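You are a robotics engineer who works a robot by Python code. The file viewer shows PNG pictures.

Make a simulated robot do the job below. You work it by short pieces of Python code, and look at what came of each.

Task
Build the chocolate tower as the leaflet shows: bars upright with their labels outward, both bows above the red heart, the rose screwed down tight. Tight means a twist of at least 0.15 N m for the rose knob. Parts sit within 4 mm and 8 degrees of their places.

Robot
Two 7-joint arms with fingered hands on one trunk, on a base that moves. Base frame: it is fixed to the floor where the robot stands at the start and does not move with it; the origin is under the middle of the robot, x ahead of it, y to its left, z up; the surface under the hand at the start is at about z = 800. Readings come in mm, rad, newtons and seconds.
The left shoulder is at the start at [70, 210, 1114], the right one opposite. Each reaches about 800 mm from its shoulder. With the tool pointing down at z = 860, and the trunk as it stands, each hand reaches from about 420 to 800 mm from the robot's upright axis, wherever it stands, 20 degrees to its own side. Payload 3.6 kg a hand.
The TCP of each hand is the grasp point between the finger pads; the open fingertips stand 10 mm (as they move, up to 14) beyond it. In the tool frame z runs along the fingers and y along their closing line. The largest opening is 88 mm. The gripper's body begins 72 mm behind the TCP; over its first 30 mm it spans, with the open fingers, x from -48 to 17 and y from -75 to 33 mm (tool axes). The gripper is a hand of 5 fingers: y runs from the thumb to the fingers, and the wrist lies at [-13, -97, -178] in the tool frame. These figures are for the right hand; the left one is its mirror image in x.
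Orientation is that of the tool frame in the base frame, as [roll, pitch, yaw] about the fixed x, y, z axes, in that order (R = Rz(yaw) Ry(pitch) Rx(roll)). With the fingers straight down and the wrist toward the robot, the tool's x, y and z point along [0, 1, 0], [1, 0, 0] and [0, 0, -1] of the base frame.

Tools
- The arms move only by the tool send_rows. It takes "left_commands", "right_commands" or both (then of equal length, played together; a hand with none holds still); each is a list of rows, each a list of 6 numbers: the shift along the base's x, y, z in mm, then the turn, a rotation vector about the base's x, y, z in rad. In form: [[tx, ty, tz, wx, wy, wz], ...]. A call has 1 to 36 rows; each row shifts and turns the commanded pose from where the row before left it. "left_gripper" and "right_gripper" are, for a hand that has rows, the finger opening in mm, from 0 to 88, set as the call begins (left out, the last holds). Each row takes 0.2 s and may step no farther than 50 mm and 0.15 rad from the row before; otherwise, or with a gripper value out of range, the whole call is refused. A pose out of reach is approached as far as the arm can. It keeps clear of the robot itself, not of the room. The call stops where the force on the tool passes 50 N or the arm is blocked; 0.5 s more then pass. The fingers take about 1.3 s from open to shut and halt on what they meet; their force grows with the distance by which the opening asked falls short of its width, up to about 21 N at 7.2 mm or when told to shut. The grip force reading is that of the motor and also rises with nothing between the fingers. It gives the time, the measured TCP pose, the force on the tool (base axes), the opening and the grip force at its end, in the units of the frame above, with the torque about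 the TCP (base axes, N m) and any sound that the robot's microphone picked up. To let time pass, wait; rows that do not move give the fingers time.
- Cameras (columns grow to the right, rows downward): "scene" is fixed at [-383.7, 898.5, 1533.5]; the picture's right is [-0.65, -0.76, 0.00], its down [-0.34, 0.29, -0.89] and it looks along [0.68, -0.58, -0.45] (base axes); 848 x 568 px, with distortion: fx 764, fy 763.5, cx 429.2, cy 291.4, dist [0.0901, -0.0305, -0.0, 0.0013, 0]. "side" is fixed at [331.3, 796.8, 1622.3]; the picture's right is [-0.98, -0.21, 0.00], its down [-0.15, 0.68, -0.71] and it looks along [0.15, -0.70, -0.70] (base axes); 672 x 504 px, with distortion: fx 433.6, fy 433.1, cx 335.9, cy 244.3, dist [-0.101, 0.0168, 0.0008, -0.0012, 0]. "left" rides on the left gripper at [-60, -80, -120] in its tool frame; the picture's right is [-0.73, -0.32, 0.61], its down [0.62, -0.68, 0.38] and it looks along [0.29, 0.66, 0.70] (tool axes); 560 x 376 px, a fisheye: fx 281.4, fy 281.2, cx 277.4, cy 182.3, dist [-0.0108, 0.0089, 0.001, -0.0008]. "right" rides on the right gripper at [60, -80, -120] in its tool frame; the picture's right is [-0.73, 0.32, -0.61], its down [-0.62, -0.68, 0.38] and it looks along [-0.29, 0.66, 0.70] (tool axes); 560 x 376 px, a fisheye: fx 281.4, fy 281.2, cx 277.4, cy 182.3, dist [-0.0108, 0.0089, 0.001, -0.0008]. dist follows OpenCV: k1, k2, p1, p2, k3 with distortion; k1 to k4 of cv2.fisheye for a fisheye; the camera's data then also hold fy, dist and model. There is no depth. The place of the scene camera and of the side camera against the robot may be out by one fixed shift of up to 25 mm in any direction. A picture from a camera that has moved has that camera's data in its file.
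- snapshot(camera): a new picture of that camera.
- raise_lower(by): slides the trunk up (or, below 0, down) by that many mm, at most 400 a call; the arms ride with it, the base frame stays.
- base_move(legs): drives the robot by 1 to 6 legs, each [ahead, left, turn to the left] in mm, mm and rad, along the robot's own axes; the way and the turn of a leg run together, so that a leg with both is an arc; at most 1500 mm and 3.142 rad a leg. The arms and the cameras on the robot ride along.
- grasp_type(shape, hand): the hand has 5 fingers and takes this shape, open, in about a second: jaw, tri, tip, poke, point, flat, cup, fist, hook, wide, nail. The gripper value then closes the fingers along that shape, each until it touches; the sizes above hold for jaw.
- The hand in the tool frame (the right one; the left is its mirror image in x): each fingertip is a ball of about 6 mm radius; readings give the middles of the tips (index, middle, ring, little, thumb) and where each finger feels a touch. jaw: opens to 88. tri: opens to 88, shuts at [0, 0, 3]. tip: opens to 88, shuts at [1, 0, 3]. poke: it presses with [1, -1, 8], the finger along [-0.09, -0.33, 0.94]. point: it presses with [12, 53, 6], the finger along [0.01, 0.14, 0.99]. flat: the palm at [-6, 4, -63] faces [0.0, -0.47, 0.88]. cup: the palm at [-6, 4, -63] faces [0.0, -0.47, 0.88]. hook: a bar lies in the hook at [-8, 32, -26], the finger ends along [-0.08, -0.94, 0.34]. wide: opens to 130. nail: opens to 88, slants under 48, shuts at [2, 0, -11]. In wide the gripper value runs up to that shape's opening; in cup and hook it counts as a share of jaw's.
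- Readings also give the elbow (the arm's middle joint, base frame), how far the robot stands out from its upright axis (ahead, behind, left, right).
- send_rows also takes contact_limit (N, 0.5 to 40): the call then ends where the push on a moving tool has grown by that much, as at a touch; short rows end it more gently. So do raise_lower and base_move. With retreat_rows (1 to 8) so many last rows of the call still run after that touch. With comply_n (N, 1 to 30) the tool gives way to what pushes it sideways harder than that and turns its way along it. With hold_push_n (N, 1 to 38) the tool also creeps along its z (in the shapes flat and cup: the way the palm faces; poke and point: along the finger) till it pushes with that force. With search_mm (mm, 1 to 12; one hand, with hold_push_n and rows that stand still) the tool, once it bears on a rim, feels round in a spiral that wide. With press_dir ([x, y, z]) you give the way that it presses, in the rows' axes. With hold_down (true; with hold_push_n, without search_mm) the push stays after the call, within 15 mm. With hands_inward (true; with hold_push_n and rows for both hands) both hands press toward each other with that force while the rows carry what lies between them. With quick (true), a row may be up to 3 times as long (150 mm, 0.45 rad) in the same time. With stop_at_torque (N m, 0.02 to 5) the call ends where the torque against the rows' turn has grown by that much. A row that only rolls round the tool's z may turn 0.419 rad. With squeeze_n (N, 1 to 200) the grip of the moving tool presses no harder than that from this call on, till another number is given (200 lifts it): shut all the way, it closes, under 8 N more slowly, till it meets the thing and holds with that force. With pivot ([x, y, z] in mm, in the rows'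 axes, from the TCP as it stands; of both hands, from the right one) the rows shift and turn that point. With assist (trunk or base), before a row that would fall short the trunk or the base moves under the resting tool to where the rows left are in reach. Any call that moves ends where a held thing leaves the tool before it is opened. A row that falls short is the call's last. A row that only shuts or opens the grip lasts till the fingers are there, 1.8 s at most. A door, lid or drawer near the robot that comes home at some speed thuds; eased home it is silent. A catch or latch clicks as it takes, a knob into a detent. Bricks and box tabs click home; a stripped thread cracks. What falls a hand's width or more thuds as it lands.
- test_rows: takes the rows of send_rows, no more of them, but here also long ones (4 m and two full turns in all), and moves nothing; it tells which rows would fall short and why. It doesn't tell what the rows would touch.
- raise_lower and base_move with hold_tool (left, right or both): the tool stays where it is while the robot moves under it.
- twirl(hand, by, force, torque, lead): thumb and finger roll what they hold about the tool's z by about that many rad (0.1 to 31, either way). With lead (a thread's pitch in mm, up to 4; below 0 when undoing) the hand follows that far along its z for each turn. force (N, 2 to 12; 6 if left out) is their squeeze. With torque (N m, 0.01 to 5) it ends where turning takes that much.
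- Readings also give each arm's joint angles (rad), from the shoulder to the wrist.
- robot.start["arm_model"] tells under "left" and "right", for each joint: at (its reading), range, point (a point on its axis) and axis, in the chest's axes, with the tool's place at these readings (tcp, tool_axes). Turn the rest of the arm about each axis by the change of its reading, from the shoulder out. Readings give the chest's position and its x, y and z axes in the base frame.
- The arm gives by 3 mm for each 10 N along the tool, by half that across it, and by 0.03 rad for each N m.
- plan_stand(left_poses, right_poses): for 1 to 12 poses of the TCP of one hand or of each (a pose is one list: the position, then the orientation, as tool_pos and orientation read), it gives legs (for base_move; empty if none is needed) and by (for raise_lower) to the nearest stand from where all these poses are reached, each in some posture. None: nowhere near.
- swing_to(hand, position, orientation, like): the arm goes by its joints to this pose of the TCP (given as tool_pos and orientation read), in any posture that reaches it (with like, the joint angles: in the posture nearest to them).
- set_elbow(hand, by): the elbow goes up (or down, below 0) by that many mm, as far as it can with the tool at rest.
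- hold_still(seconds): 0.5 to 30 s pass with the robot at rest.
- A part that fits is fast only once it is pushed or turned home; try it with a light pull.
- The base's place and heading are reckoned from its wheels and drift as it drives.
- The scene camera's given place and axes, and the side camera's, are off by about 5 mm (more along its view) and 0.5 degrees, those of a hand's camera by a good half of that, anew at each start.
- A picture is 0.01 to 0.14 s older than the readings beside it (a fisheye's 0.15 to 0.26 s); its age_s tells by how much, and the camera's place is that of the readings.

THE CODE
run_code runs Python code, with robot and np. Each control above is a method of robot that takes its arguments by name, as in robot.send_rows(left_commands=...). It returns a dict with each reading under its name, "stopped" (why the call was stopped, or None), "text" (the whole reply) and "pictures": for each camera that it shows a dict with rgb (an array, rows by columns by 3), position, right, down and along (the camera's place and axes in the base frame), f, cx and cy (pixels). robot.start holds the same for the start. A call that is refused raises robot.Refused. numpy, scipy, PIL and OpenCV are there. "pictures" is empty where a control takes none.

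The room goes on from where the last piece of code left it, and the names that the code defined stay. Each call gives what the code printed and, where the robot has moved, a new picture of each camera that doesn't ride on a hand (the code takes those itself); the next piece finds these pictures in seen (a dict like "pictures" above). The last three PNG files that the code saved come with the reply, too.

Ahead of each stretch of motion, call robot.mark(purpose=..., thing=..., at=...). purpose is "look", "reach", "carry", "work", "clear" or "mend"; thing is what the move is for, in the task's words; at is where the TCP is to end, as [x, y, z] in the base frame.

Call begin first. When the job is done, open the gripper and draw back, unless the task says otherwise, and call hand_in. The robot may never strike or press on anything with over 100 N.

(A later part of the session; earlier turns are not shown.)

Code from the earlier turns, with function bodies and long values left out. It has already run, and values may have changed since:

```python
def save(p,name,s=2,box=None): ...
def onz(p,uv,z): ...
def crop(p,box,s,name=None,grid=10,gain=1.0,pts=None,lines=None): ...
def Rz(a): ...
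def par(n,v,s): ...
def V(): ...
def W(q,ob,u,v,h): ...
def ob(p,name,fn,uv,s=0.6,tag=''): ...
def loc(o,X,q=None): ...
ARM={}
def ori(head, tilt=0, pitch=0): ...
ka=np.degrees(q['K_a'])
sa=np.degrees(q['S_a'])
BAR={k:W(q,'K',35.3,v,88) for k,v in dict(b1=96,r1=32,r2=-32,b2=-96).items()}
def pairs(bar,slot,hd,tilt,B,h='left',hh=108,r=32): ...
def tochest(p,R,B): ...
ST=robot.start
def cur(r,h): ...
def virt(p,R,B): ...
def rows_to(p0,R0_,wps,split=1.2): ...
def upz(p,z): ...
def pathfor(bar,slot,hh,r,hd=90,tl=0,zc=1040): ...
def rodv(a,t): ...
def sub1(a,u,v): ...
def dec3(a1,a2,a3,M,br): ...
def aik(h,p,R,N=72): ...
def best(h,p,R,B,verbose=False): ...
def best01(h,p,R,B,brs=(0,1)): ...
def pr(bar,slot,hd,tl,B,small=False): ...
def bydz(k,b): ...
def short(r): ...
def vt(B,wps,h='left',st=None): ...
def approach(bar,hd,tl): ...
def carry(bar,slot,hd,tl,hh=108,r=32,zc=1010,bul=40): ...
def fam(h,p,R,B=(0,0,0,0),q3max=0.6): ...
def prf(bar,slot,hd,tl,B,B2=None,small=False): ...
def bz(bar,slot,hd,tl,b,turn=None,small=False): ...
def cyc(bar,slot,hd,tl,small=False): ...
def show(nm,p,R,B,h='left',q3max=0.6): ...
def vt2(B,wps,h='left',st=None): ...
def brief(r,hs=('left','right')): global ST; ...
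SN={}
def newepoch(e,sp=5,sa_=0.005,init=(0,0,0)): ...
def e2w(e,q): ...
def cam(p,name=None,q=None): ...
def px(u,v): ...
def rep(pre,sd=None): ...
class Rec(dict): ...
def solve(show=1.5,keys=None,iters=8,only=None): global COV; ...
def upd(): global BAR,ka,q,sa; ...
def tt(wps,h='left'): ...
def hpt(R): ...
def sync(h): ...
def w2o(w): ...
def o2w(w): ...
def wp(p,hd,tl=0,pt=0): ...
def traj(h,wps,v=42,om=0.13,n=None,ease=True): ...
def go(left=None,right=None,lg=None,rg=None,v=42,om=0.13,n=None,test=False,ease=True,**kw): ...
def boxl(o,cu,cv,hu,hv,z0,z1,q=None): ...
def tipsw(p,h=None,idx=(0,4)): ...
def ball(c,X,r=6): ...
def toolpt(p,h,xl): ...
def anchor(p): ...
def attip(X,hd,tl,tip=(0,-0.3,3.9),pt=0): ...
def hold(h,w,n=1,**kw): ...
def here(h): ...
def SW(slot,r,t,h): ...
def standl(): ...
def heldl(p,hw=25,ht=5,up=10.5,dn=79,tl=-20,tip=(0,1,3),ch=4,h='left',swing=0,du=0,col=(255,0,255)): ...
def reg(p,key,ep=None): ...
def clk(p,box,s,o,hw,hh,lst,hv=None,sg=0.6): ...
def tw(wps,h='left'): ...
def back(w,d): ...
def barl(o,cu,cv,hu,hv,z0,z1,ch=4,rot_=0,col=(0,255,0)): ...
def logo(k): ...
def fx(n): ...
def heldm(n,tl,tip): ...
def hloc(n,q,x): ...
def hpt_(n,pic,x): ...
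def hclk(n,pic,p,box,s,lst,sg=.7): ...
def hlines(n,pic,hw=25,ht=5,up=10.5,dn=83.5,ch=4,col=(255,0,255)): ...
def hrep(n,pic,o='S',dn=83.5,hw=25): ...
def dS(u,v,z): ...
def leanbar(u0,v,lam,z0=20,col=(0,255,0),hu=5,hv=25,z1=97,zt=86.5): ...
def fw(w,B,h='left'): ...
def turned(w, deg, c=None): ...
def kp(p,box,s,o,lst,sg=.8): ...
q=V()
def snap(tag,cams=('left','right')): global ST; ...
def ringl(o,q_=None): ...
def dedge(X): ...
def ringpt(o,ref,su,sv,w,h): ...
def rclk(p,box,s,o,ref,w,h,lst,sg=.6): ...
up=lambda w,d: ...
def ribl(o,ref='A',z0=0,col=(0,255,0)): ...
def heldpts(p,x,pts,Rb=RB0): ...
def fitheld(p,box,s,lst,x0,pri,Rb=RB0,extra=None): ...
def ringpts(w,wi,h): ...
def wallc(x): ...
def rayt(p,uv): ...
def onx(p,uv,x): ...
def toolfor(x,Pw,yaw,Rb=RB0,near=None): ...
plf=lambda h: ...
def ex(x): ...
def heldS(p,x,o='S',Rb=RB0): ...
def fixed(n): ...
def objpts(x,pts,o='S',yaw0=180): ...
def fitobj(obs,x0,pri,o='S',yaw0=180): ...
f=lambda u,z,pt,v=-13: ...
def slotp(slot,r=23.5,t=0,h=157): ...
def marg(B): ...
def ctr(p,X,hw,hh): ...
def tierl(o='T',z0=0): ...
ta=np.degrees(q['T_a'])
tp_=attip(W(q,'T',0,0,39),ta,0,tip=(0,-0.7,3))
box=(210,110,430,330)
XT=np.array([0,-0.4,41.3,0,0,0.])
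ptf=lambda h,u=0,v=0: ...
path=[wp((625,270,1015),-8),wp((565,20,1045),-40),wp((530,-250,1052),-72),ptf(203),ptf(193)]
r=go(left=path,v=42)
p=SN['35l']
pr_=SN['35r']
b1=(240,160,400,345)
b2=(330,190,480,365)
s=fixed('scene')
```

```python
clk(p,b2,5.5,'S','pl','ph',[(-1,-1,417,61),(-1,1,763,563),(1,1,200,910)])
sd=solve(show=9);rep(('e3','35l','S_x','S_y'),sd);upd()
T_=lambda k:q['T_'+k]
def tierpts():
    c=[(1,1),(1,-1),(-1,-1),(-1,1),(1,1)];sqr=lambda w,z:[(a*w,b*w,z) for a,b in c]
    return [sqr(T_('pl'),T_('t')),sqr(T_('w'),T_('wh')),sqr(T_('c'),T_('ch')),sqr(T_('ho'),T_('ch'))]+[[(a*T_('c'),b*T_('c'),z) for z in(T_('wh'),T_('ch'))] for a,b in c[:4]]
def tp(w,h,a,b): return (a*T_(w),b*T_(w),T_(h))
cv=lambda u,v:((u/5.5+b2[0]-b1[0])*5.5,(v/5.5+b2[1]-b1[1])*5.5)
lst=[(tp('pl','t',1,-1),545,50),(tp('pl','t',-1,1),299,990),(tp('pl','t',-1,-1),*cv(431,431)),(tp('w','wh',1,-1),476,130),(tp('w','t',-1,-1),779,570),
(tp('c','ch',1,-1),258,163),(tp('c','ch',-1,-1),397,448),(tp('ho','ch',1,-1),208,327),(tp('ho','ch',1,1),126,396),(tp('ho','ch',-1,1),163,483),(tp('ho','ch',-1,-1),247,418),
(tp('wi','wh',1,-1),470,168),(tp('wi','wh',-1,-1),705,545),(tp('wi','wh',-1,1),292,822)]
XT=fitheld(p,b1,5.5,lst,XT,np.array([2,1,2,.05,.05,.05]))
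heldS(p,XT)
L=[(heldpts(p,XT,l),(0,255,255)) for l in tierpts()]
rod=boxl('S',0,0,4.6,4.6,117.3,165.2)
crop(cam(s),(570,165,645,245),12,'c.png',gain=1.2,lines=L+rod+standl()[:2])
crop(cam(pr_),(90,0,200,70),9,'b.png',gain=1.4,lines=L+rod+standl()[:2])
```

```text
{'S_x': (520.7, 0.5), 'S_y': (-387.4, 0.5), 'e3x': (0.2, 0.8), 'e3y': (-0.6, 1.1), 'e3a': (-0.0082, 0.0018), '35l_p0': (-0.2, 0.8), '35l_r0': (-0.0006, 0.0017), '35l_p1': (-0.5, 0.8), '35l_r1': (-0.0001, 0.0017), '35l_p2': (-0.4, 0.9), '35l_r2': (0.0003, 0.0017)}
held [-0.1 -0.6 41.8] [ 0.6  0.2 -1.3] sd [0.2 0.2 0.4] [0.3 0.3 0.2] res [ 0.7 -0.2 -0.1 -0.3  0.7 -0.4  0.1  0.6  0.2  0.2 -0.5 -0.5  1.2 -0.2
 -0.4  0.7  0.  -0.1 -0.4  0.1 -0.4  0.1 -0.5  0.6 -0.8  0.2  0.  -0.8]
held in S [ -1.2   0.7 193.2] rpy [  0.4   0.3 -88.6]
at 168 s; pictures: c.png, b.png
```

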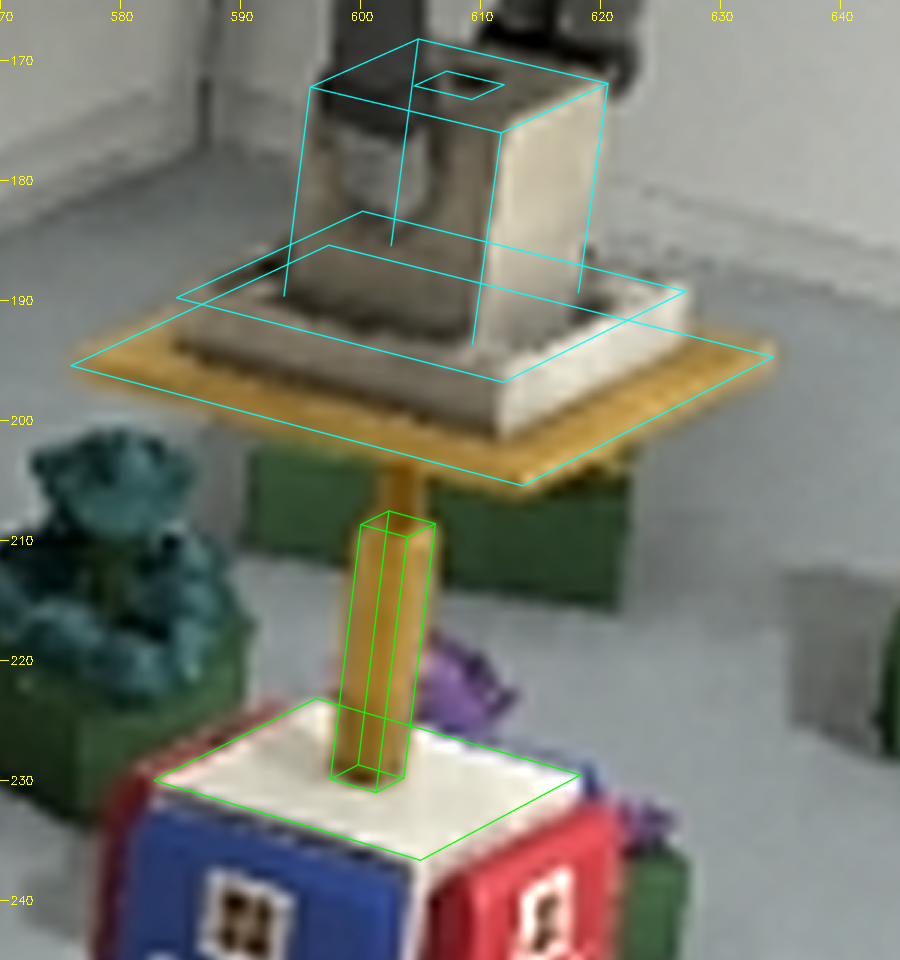

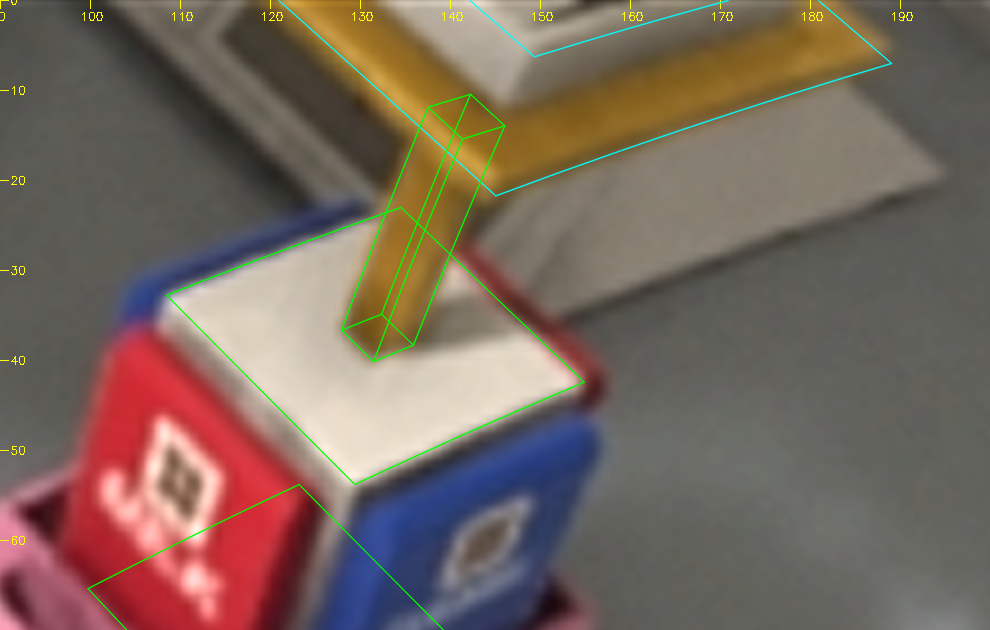

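```python
anchor(p);upd()
r=go(left=[ptf(185),ptf(160),ptf(115.5)],v=4,om=.02,contact_limit=3)
snap('36');p=SN['36l'];pr_=SN['36r']
heldS(p,XT)
L=[(heldpts(p,XT,l),(0,255,255)) for l in tierpts()]
crop(cam(p),(230,150,480,370),4,'a.png',gain=1.3,lines=L+standl())
crop(cam(pr_),(70,0,200,110),8,'b.png',gain=1.4)
s=fixed('scene');crop(cam(s),(565,175,645,275),10,'c.png',gain=1.2)
```

```text
anchor shift [-1.    1.05  0.83  0.07  0.18 -0.25]
stopped: stopped in row 22 (left hand): the force on the tool changed by as much as was asked; the commanded pose now lies on the row's line, as far along as the tool got | t 173.5 base [134.6, -197.7, -0.306] chest [139.3, -202.6, 1350.4]
  left [521.8, -385.0, 962.2] [3.133, 0.006, 0.1] F [-0.2, 0.2, 0.0] M [0.0, 0.01, -0.01] w 29.6 gf 14.3 q [0.733, 0.391, -1.253, 1.768, 0.78, -0.993, 0.063]
   > left_touch: [[-6.9, 18.1, 3.0], [8.2, 18.3, 2.9], -, -, [1.5, -18.3, 1.8]]
   > left joints allow a turn about the tool's z of: [2.094, -0.698]
   > stopped in row 22 (left hand): the force on the tool changed by as much as was asked; the commanded pose now lies on the row's line, as far along as the tool got
  pic 36l vs last reading [-0.8 -0.7 -0.3]
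  pic 36r vs last reading [-0.1 -1.   0.8]
held in S [ -1.6  -1.7 117.8] rpy [ -0.1   0.2 -90.1]
at 174 s; pictures: scene, side, a.png, b.png, c.png
```

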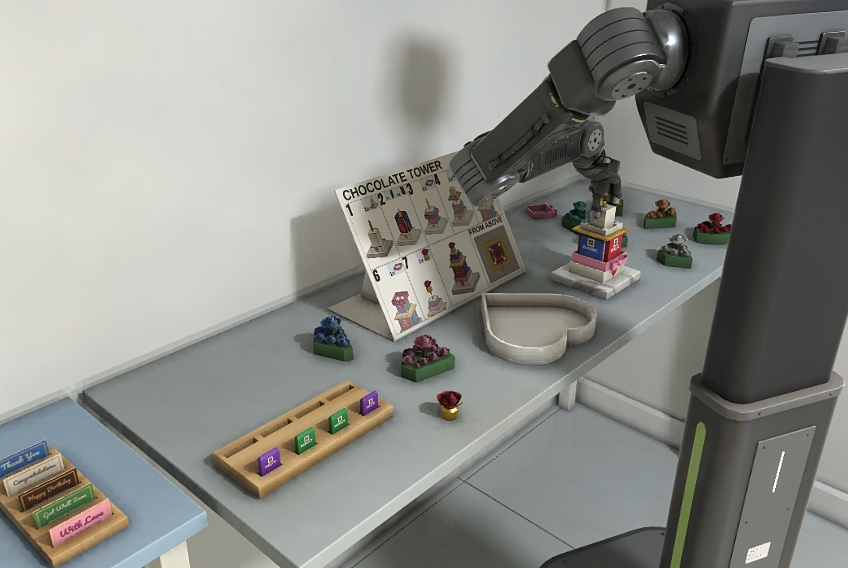

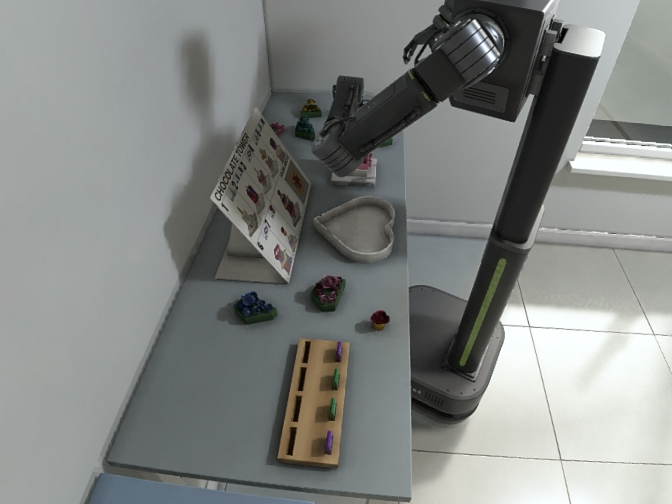

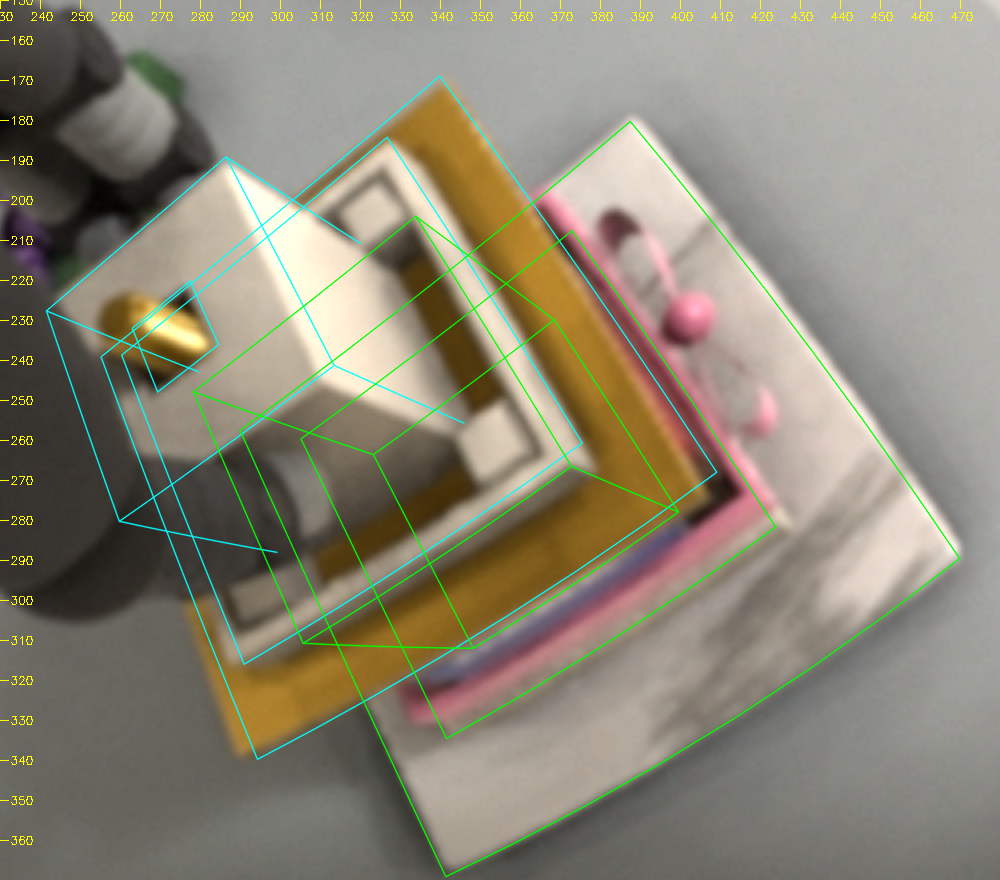

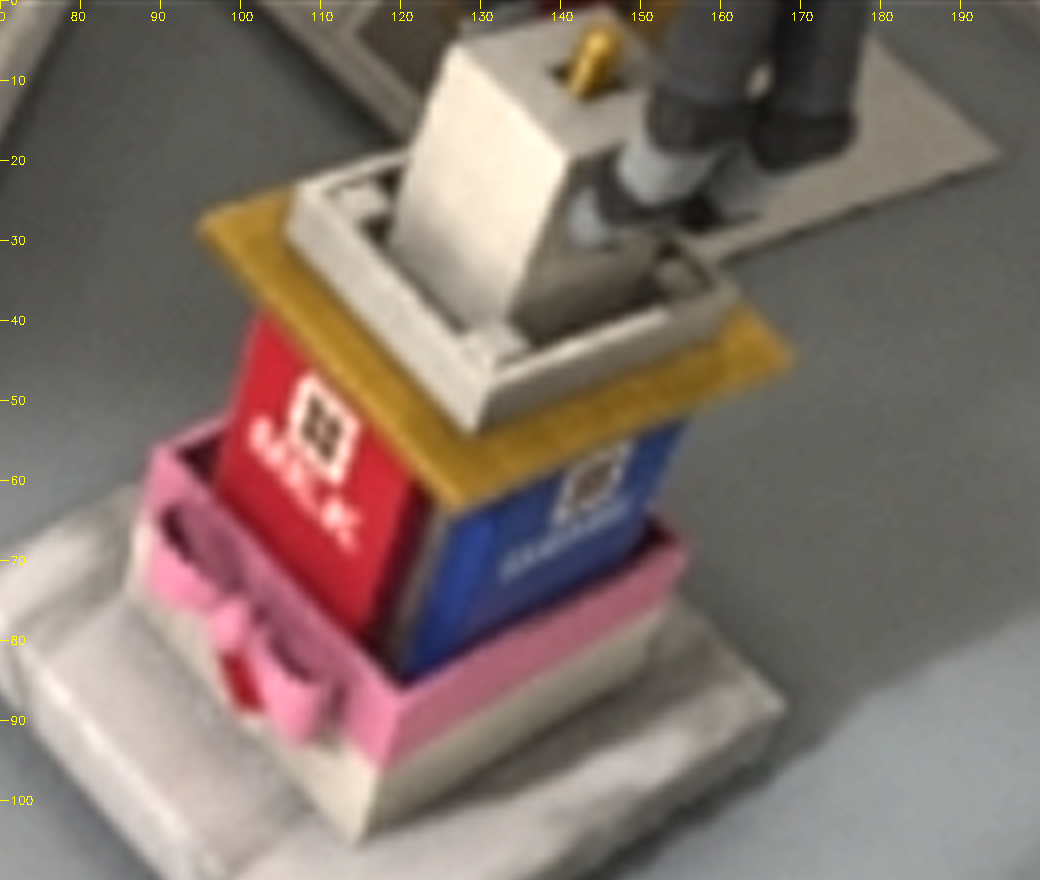

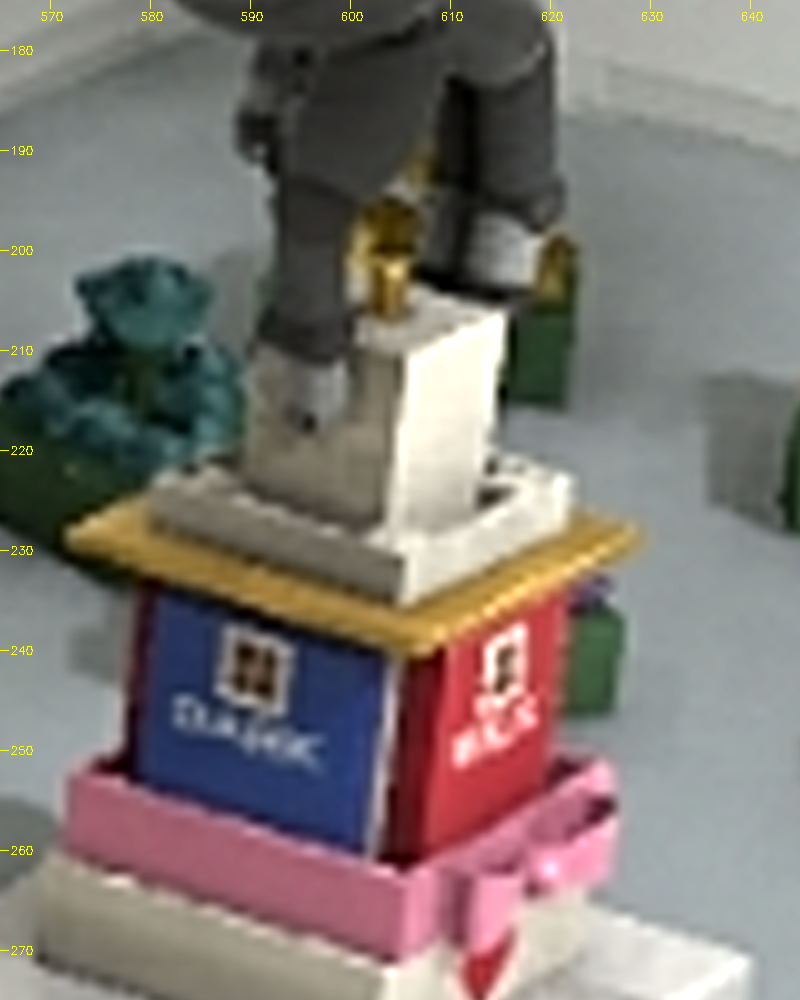

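```python
b3=(230,150,480,376)
crop(cam(p),b3,4.4,'a.png',gain=1.1)
```

```text
at 174 s; pictures: a.png
```

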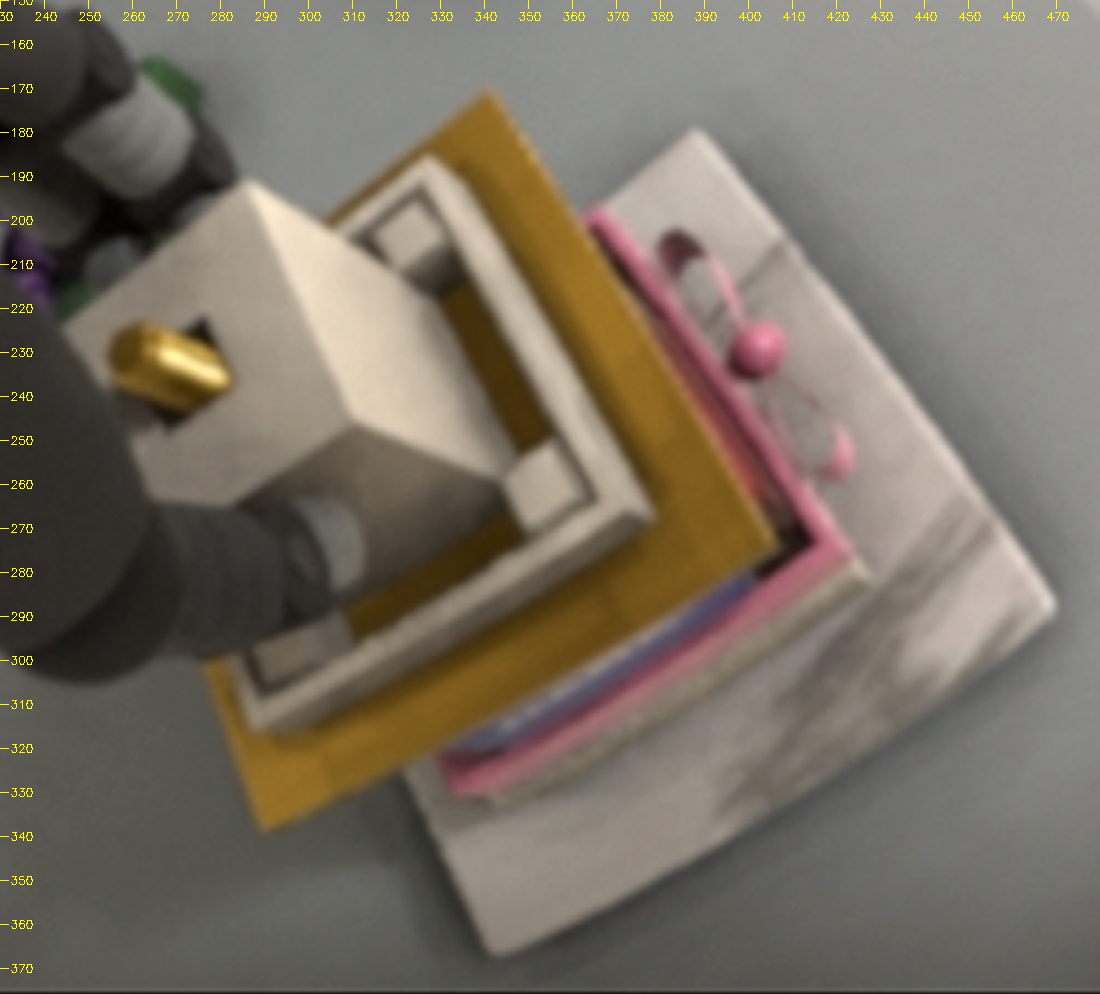

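```python
clk(p,b3,4.4,'S','pl','ph',[(-1,-1,696,125),(-1,1,1060,604),(1,1,495,960)])
sd=solve(show=9);rep(('e3','36l'),sd);upd()
lst=[(tp('pl','t',1,-1),490,88),(tp('pl','t',-1,1),264,834),(tp('pl','t',-1,-1),779,547),(tp('w','wh',1,-1),430,154),(tp('w','t',-1,-1),655,518),
(tp('c','ch',1,-1),249,178),(tp('c','ch',-1,-1),353,421),(tp('ho','ch',1,-1),206,313),(tp('ho','ch',-1,1),166,436),
(tp('wi','wh',1,-1),423,184),(tp('wi','wh',-1,-1),601,499),(tp('wi','wh',-1,1),259,699)]
XT2=fitheld(p,b3,4.4,lst,XT,np.array([2,1,2,.05,.05,.1]))
heldS(p,XT2)
c=cam(p)
print('rod tip',loc('S',onz(c,np.array([133,347])/4.4+b3[:2],q['zt']+180.5)).round(1))
```

```text
{'e3x': (0.7, 0.7), 'e3y': (-0.4, 1.0), 'e3a': (-0.0082, 0.0016), '36l_p0': (0.9, 0.7), '36l_r0': (0.0005, 0.0017), '36l_p1': (0.5, 0.7), '36l_r1': (0.0002, 0.0017), '36l_p2': (-0.3, 0.8), '36l_r2': (-0.0007, 0.0017)}
held [ 0.9 -0.9 41.2] [0.3 0.3 1.2] sd [0.2 0.2 0.4] [0.3 0.3 0.2] res [ 0.5 -0.4 -0.3 -0.3 -0.3 -0.4  0.1  0.2  0.9  0.5 -0.2 -0.1  1.  -0.6
 -0.5  0.4 -0.5  0.  -0.3  0.3 -1.3  0.2  0.7  0. ]
held in S [  1.   -0.8 118.2] rpy [  0.   -0.  -92.7]
rod tip [ -0.   -0.7 180.5]
at 174 s; pictures: none, as the robot has not moved
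```

```python
anchor(p);XT=XT2
w=ptf(118.0,0.3,-0.2);print(here('left'),w)
r=go(left=[w],n=2)
robot.mark(purpose='clear',thing='upper tier',at=[round(float(x),1) for x in w2o(up(w,45))[:3]])
r=hold('left',48,n=2)
r=go(left=[up(w,45)],v=14)
snap('37');p=SN['37l'];pr_=SN['37r']
b3=(260,150,480,376)
crop(cam(p),b3,4.4,'a.png',gain=1.1)
crop(cam(pr_),(70,0,200,110),8,'b.png',gain=1.4)
```

```text
anchor shift [ 0.18 -0.2  -0.58 -0.04  0.06  0.13]
[ 5.21122613e+02 -3.88745404e+02  9.61616127e+02 -8.47795064e+01
 -2.86034935e-01 -3.63846284e-01] [ 5.20447902e+02 -3.88300172e+02  9.61449840e+02 -8.20879455e+01
 -3.26712946e-01 -3.16134999e-01]
stopped: None | t 174.3 base [134.6, -197.7, -0.306] chest [139.4, -202.6, 1350.4]
  left [522.1, -383.0, 962.1] [3.136, 0.008, 0.147] F [-1.1, -0.9, 0.3] M [-0.02, 0.0, 0.0] w 29.6 gf 14.1 q [0.717, 0.389, -1.246, 1.785, 0.731, -1.009, 0.12]
   > left_touch: [[-7.0, 18.7, 2.8], [8.6, 17.9, 3.0], -, -, [0.6, -18.7, 1.7]]
   > left joints allow a turn about the tool's z of: [2.094, -0.698]
  err left [0.8 1.8 0.7] [-0.02  0.13  0.04] tips [[-7.4, 20.4, 3.9], [0.9, -22.3, 2.2]]
stopped: None | t 175.8 base [134.6, -197.7, -0.306] chest [139.4, -202.5, 1350.4]
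  left [522.3, -382.8, 962.3] [3.136, 0.008, 0.148] F [0.3, 0.7, -0.4] M [0.02, -0.02, -0.01] w 47.6 gf 0.1 q [0.717, 0.389, -1.244, 1.785, 0.731, -1.011, 0.122]
   > left_mean force: [0.09, -0.23, -0.23]
   > right_mean force: [0.02, -0.09, -0.02]
   > left joints allow a turn about the tool's z of: [2.094, -0.698]
  tips [[-6.5, 29.8, 3.5], [0.0, -31.0, 2.3]]
stopped: None | t 177.5 base [134.6, -197.7, -0.306] chest [139.5, -202.6, 1350.4]
  left [520.5, -384.3, 1006.0] [3.136, 0.008, 0.148] F [0.5, -0.3, -0.4] M [0.0, 0.0, 0.0] w 47.4 gf 0.1 q [0.773, 0.398, -1.206, 1.88, 0.775, -1.117, 0.168]
   > left joints allow a turn about the tool's z of: [2.094, -0.698]
  err left [-0.8  0.5 -0.4] [-0.02  0.13  0.1 ] tips [[-6.5, 29.8, 3.5], [0.0, -31.0, 2.3]]
  pic 37l vs last reading [1.8 0.6 1.7]
  pic 37r vs last reading [-0.  -0.9  0.8]
at 177 s; pictures: scene, side, a.png, b.png
```

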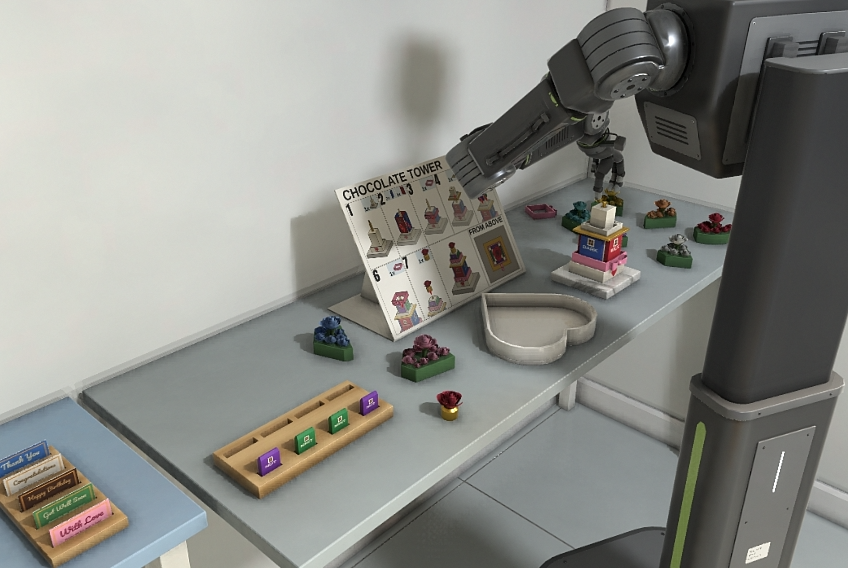

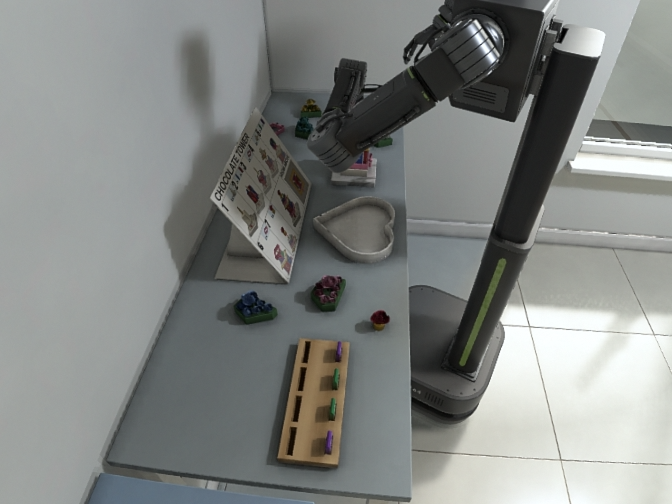

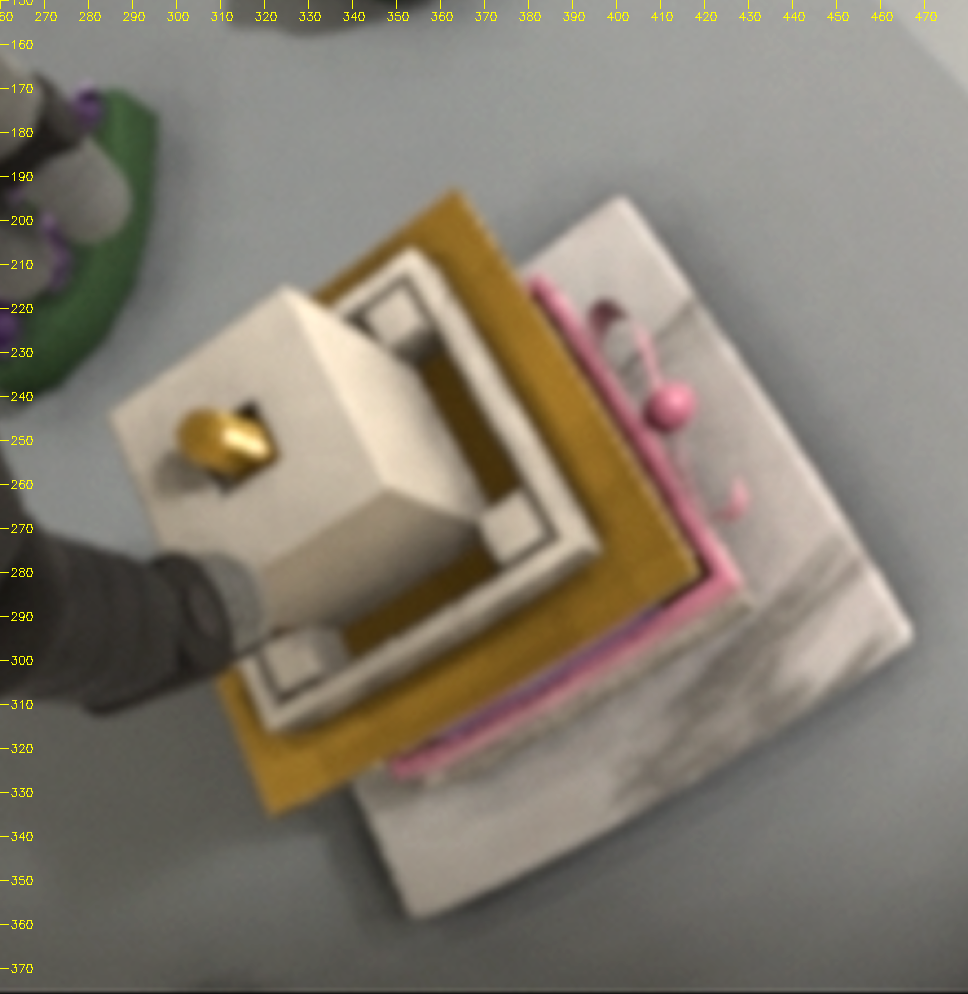

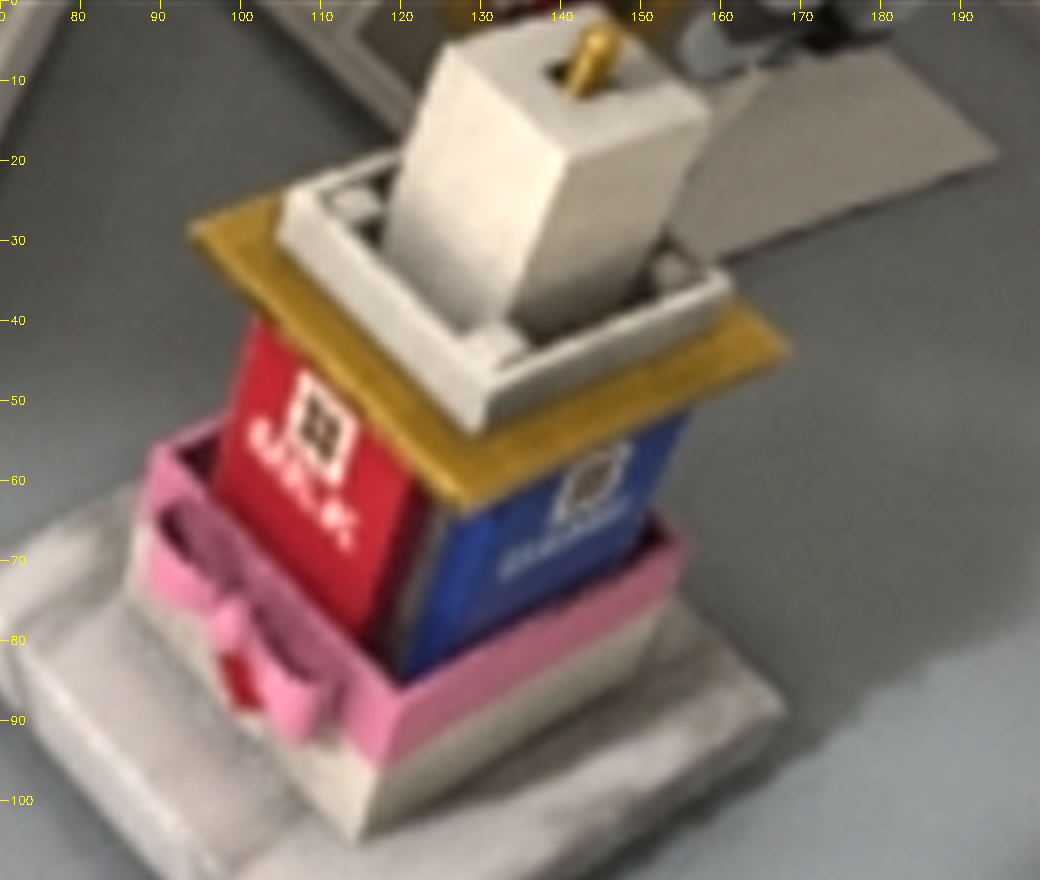

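```python
par('U_x',q['S_x'],3);par('U_y',q['S_y'],3);par('U_a',q['S_a'],.05);par('U_z',117.6,1.5)
def upt(w,h,a,b): return lambda q: W(q,'U',a*q['T_'+w],b*q['T_'+w],q['U_z']+q['T_'+h])
def uclk(p,box,s,lst,sg=.6):
    for w,h,a,b,u,v in lst: ob(p,p['name'],upt(w,h,a,b),(u/s+box[0],v/s+box[1]),sg,f'U {w} {h} {a} {b}')
clk(p,b3,4.4,'S','pl','ph',[(-1,-1,621,193),(-1,1,916,634),(1,1,413,922)])
uclk(p,b3,4.4,[('pl','t',-1,-1,455,187),('pl','t',-1,1,701,572),('pl','t',1,1,271,818),('w','wh',-1,-1,413,246),('w','t',-1,1,604,549),('w','wh',1,1,270,731),('c','ch',-1,-1,285,285),('c','ch',-1,1,388,489),('c','ch',1,-1,108,412),('wi','wh',-1,-1,406,273),('wi','wh',-1,1,558,538),('wi','wh',1,1,279,704)])
uclk(pr_,(70,0),8,[('pl','t',-1,1,188,226),('pl','t',-1,-1,459,503),('pl','t',1,-1,797,346),('c','ch',-1,-1,564,151),('c','ch',-1,1,447,43),('w','t',-1,-1,472,435)])
clk(pr_,(70,0),8,'S','w','ph',[(-1,-1,360,843)]);clk(pr_,(70,0),8,'S','pl','ph',[(1,-1,786,703)])
sd=solve(show=2.5);rep(('U_','S_','T_','e3','37'),sd);upd()
print(loc('S',W(q,'U',0,0,0)).round(1),np.degrees(q['U_a']-q['S_a']))
def upl(): 
    q=V();return tierl('U',q['U_z'])
tipS=(0,0,3)
def US(slot,r,t,h):
    a={'back':0,'left':90,'front':180,'right':-90}[slot];q=V(); return W(q,'U',*(Rz(np.radians(a))@np.array([r,t,h+q['U_z']])))
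ua=np.degrees(q['U_a'])
B=(134.6,-197.7,-0.313,236)
for b,k,tls in(('p1',90,(-20,-10,0)),('g1',90,(-20,-10,0,10)),('g2',90,(-20,-10,0)),('p2',-90,(10,20,30))):
    for tl in tls: w=attip(BAR[b],ka+k,tl,tipS);show(f'{b} {tl}',w[:3],ori(*w[3:]),B)
for sl,k,tls in(('left',0,(-20,-10,0)),('back',-90,(-20,-10,0)),('right',-180,(-10,0,10)),('front',-90,(10,20,30))):
    for tl in tls: w=attip(US(sl,23,0,45),ua+k,tl,tipS);show(f'{sl} {tl}',w[:3],ori(*w[3:]),B)
print(ARM['left']['lo'],ARM['left']['hi'])
```

```text
resid 0r right S pl ph -1 1 [2.8 0.9]
  resid 28l left S w ph 1 1 [ 0.5 -2.9]
{'T_x': (703.7, 1.0), 'T_y': (393.2, 0.7), 'T_a': (0.0364, 0.0033), 'T_pl': (43.4, 0.2), 'T_t': (2.4, 0.6), 'T_w': (31.3, 0.2), 'T_wh': (14.6, 0.6), 'T_c': (18.0, 0.1), 'T_ch': (52.0, 0.6), 'S_x': (520.8, 0.5), 'S_y': (-387.4, 0.5), 'S_a': (0.1167, 0.0018), 'S_pl': (69.5, 0.1), 'S_ph': (20.0, 0.5), 'S_w': (41.8, 0.1), 'S_wh': (46.6, 0.5), 'S_c': (26.8, 0.0859), 'S_ch': (117.4, 0.5), 'S_sh': (165.3, 0.8), 'S_tip': (180.7, 0.6), 'S_r': (4.5799, 0.0908), 'S_wi': (38.6, 0.1), 'e3x': (0.5, 0.6), 'e3y': (-0.4, 0.9), 'e3a': (-0.0085, 0.0016), 'T_ho': (5.5, 0.1), 'T_wi': (27.8, 0.2), 'T_po': (18.4, 0.7), 'T_poh': (15.9, 2.6), '37l_p0': (-1.0, 0.7), '37l_r0': (-0.0004, 0.0016), '37l_p1': (-0.1, 0.7), '37l_r1': (-0.0007, 0.0016), '37l_p2': (-0.9, 0.7), '37l_r2': (0.0001, 0.0016), '37r_p0': (0.2, 0.8), '37r_r0': (0.0004, 0.0016), '37r_p1': (-0.3, 0.8), '37r_r1': (0.0001, 0.0016), '37r_p2': (-0.3, 0.9), '37r_r2': (-0.0001, 0.0017), 'U_x': (520.5, 0.7), 'U_y': (-387.1, 0.6), 'U_a': (0.1188, 0.0041), 'U_z': (118.8, 0.8)}
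[-0.2  0.4  0. ] 0.11874059954579275
p1 -20       | b0 m0.75 sw[-80  25] [ 0.   1.4 -1.8  1.1 -0.3 -0.5 -2.2] | b1 m0.03 sw[25 25] [ 0.5  1.4 -2.4  1.1  2.8  0.5  1.2]
p1 -10       | b0 m0.31 sw[-85  20] [ 0.5  1.4 -2.3  1.1  0.1 -0.3 -2.6] | b1 m0.19 sw[-85  -5] [-1.   0.9  0.4  1.1 -2.7  0.6 -1.1]
p1 0         | b0 m0.52 sw[-90  15] [-0.5  1.4 -0.9  1.1  0.9 -0.4  2.5] | b1 m0.60 sw[-90  15] [-0.3  1.4 -1.2  1.1 -2.3  0.4 -0.6]
g1 -20       | b0 m0.51 sw[-85  15] [ 0.4  1.5 -2.1  1.4 -0.1 -0.7 -2.4] | b1 m-0.16 sw [-0.9  0.6  0.6  1.4 -3.   0.7 -1.1]
g1 -10       | b0 m0.24 sw[-85   5] [-0.9  0.7  0.6  1.4  0.2 -0.8  1.9] | b1 m0.04 sw[-55 -55] [-1.1  1.   0.3  1.4 -2.8  0.8 -0.8]
g1 0         | b0 m0.36 sw[-95  -5] [-0.8  0.7  0.6  1.4  0.3 -1.   1.7] | b1 m0.37 sw[-85   0] [-0.5  1.5 -1.   1.4 -2.5  0.6 -0.3]
g1 10        | b0 m0.64 sw[-100   -5] [-0.5  1.5 -0.8  1.3  0.9 -0.7  2.4] | b1 m0.69 sw[-95  -5] [-0.1  1.5 -1.3  1.3 -2.2  0.7 -0.7]
g2 -20       | b0 m0.40 sw[-95   5] [-0.   1.5 -1.6  1.6  0.  -0.9 -2.6] | b1 m-0.26 sw [-0.9  0.4  0.6  1.6  3.1  0.8 -1.1]
g2 -10       | b0 m0.28 sw[-95  -5] [-0.9  0.5  0.6  1.6  0.1 -1.   1.9] | b1 m-0.00 sw [-1.1  1.5 -0.3  1.6 -2.9  0.8  0.1]
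g2 0         | b0 m0.25 sw[-105  -15] [-0.9  0.7  0.4  1.6  0.3 -1.2  2. ] | b1 m0.30 sw[-75 -10] [-0.2  1.5 -1.2  1.6 -2.6  0.8 -0.2]
p2 10        | b0 m0.27 sw[-90 -40] [-0.9  0.9  0.4  1.1  2.2 -1.1 -2.5] | b1 m0.46 sw[-90  15] [-0.6  1.4 -0.8  1.1  0.3  1.   0.1]
p2 20        | b0 m0.27 sw[-85  20] [-0.9  0.8  0.5  1.1  2.1 -1.1 -2.6] | b1 m0.43 sw[-85  20] [-0.5  1.4 -1.   1.1  0.6  1.  -0.3]
p2 30        | b0 m0.36 sw[-80  30] [-0.5  1.4 -1.1  1.1 -2.3 -1.1  2.6] | b1 m0.39 sw[-80  30] [-0.7  1.4 -0.8  1.1  0.7  1.  -0.5]
left -20     | b0 m0.14 sw[-65 170] [-0.2 -0.2 -0.6  1.9 -0.6 -1.3  1. ] | b1 m0.14 sw[-65 170] [-0.2 -0.2 -0.6  1.9  2.5  1.3 -2.1]
left -10     | b0 m0.15 sw[-60 155] [ 1.7 -0.2 -2.4  1.9  0.9 -1.2  2.9] | b1 m0.16 sw[-60 155] [ 1.7 -0.2 -2.4  1.9 -2.3  1.2 -0.3]
left 0       | b0 m0.14 sw[-55 -40] [ 1.7 -0.2 -2.4  1.8  1.1 -1.3  2.6] | b1 m0.14 sw[-55 -40] [ 1.7 -0.2 -2.4  1.8 -2.1  1.3 -0.5]
back -20     | b0 m0.81 sw[-155  -55] [ 1.2  0.4 -1.7  1.5  1.7 -0.6 -0.1] | b1 m0.32 sw[-155  -45] [ 1.5  0.3 -2.2  1.5 -0.7  0.3  2.6]
back -10     | b0 m0.80 sw[-160  -45] [ 1.2  0.4 -1.8  1.6  1.3 -0.6  0.2] | b1 m0.23 sw[-160  -45] [ 1.6  0.2 -2.3  1.6 -1.6  0.1 -2.8]
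back 0       | b0 m0.76 sw[-165  -40] [ 1.2  0.4 -1.8  1.7  0.9 -0.7  0.4] | b1 m0.51 sw[-165  -45] [ 1.4  0.3 -2.   1.7 -2.3  0.5 -2.5]
right -10    | b0 m-0.02 sw [ 1.4 -0.4 -2.5  0.6  2.8 -1.4 -2. ] | b1 m-0.01 sw [ 1.4 -0.4 -2.5  0.6 -0.3  1.4  1.1]
right 0      | b0 m0.20 sw[-90 -50] [ 1.5 -0.2 -2.3  0.9  2.7 -1.2 -2.1] | b1 m0.22 sw[-90 -40] [ 1.5 -0.2 -2.3  0.9 -0.5  1.2  1.1]
right 10     | b0 m0.35 sw[-105  -50] [ 1.4 -0.  -2.1  1.1  2.5 -1.  -2.1] | b1 m0.38 sw[-105  -40] [ 1.4 -0.  -2.1  1.1 -0.6  1.   1. ]
front 10     | b0 m0.59 sw[-180  175] [ 1.3  0.3 -2.   1.9  0.5 -0.8  0.9] | b1 m0.23 sw[-155  -55] [ 1.1  0.4 -1.7  1.9 -2.6  0.9 -2.5]
front 20     | b0 m0.43 sw[-180  175] [ 1.4  0.2 -2.1  1.9  0.3 -1.   1. ] | b1 m0.05 sw[-95 -60] [ 1.4  0.2 -2.1  1.9 -2.8  1.  -2.1]
front 30     | b0 m0.28 sw[-180  175] [ 1.5  0.1 -2.3  1.9  0.2 -1.1  1.2] | b1 m0.01 sw [ 1.7 -0.2 -2.5  1.9 -2.9  1.  -1.5]
[-1.15192 -0.40143 -2.56563  0.03491 -2.86234 -1.41372 -3.00197] [2.96706 2.56563 2.56563 2.51327 2.86234 1.41372 3.00197]
at 177 s; pictures: none, as the robot has not moved
```

```python
def pickw(b,k,tl,dv=0,du=-1.5,dz=0): return attip(BAR[b]+Rz(q['K_a'])@np.array([du,dv,dz]),ka+k,tl,tipS)
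def placew(sl,k,tl,h,r=24.5): return attip(US(sl,r,0,h),np.degrees(q['U_a'])+k,tl,tipS)
g=pickw('p2',-90,20)
for hd1 in(-80,-55):
    A1=[wp((545,-200,1020),-75,3),wp((545,20,1000),hd1,8),wp((485,215,945),-78,16),up(g,32),g]
    R1=[up(g,60),wp((485,215,965),-78,16),wp((545,20,1020),hd1,12),wp((520,-230,1030),-75,18),placew('front',-90,20,70),placew('front',-90,20,38)]
    print(hd1,tw(A1),'|',tw(A1+R1))
```

```text
-80 every row is in reach | every row is in reach
-55 every row is in reach | every row is in reach
at 177 s; pictures: scene, side
```

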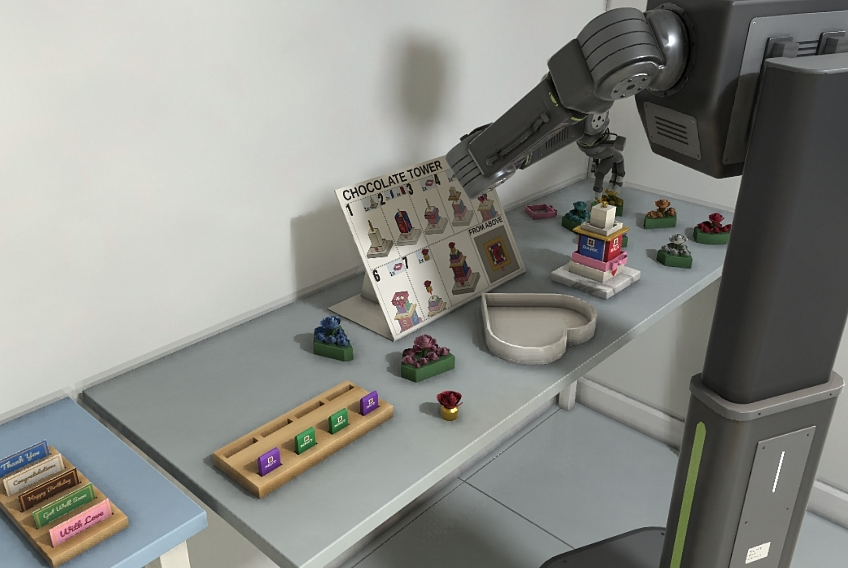

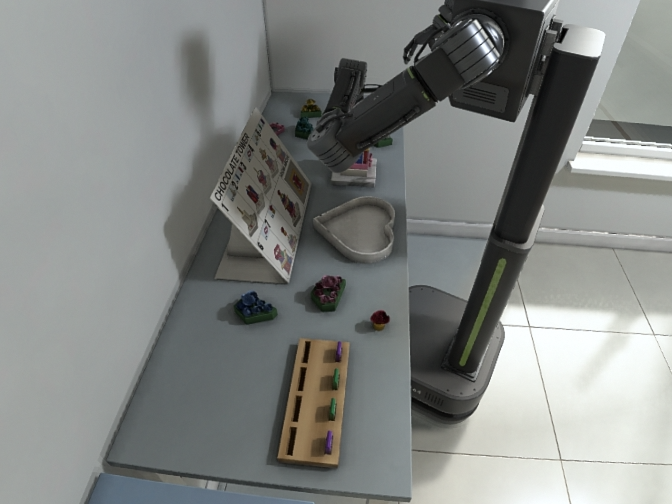

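```python
robot.mark(purpose='reach',thing='small purple bar',at=[round(float(x),1) for x in w2o(g)[:3]])
r=robot.grasp_type(shape='tip',hand='left');brief(r,('left',))
A1=[wp((540,-200,1015),-80,3),wp((535,20,995),-78,9),wp((478,215,935),-81,17),up(g,45),up(g,28)]
r=go(left=A1,lg=42,v=42)
snap('38',('left',));p=SN['38l']
def rackl(): 
    q=V();return boxl('K',0,0,q['K_hu'],q['K_hv'],0,q['K_h'])[1:2]
def sbar(v,u=-35): return barl('K',u,v,4,16,20,48.5,ch=3)
box=(230,140,430,340)
crop(cam(p),box,5,'a.png',gain=1.2);crop(cam(p),box,5,'b.png',gain=1.2,lines=rackl()+sbar(-96)+sbar(-32),pts=tipsw(p));save(p,'c.png',2)
```

```text
stopped: None | t 178.4 base [134.6, -197.7, -0.306] chest [139.5, -202.5, 1350.4]
  left [520.9, -384.1, 1006.0] [3.136, 0.008, 0.148] F [0.2, -0.2, -0.4] M [-0.02, 0.01, -0.04] w 77.6 gf 0.1 q [0.775, 0.398, -1.206, 1.88, 0.775, -1.117, 0.166]
stopped: None | t 183.8 base [134.6, -197.7, -0.306] chest [136.9, -198.8, 1349.8]
  left [423.4, 304.8, 871.1] [3.141, -0.343, 0.127] F [0.0, -0.2, 0.6] M [-0.01, 0.0, 0.01] w 41.7 gf 0.1 q [2.108, 2.332, -2.566, 1.223, 2.206, -1.101, -2.58]
   > left joints allow a turn about the tool's z of: [1.222, -0.873]
  err left [ 1.8  1.6 -1. ] [-0.08  0.34  0.08] tips [[-0.1, 26.1, 2.8], [0.3, -28.3, 3.0]]
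  pic 38l vs last reading [-0.1 -1.   1. ]
at 184 s; pictures: scene, side, a.png, b.png, c.png
```

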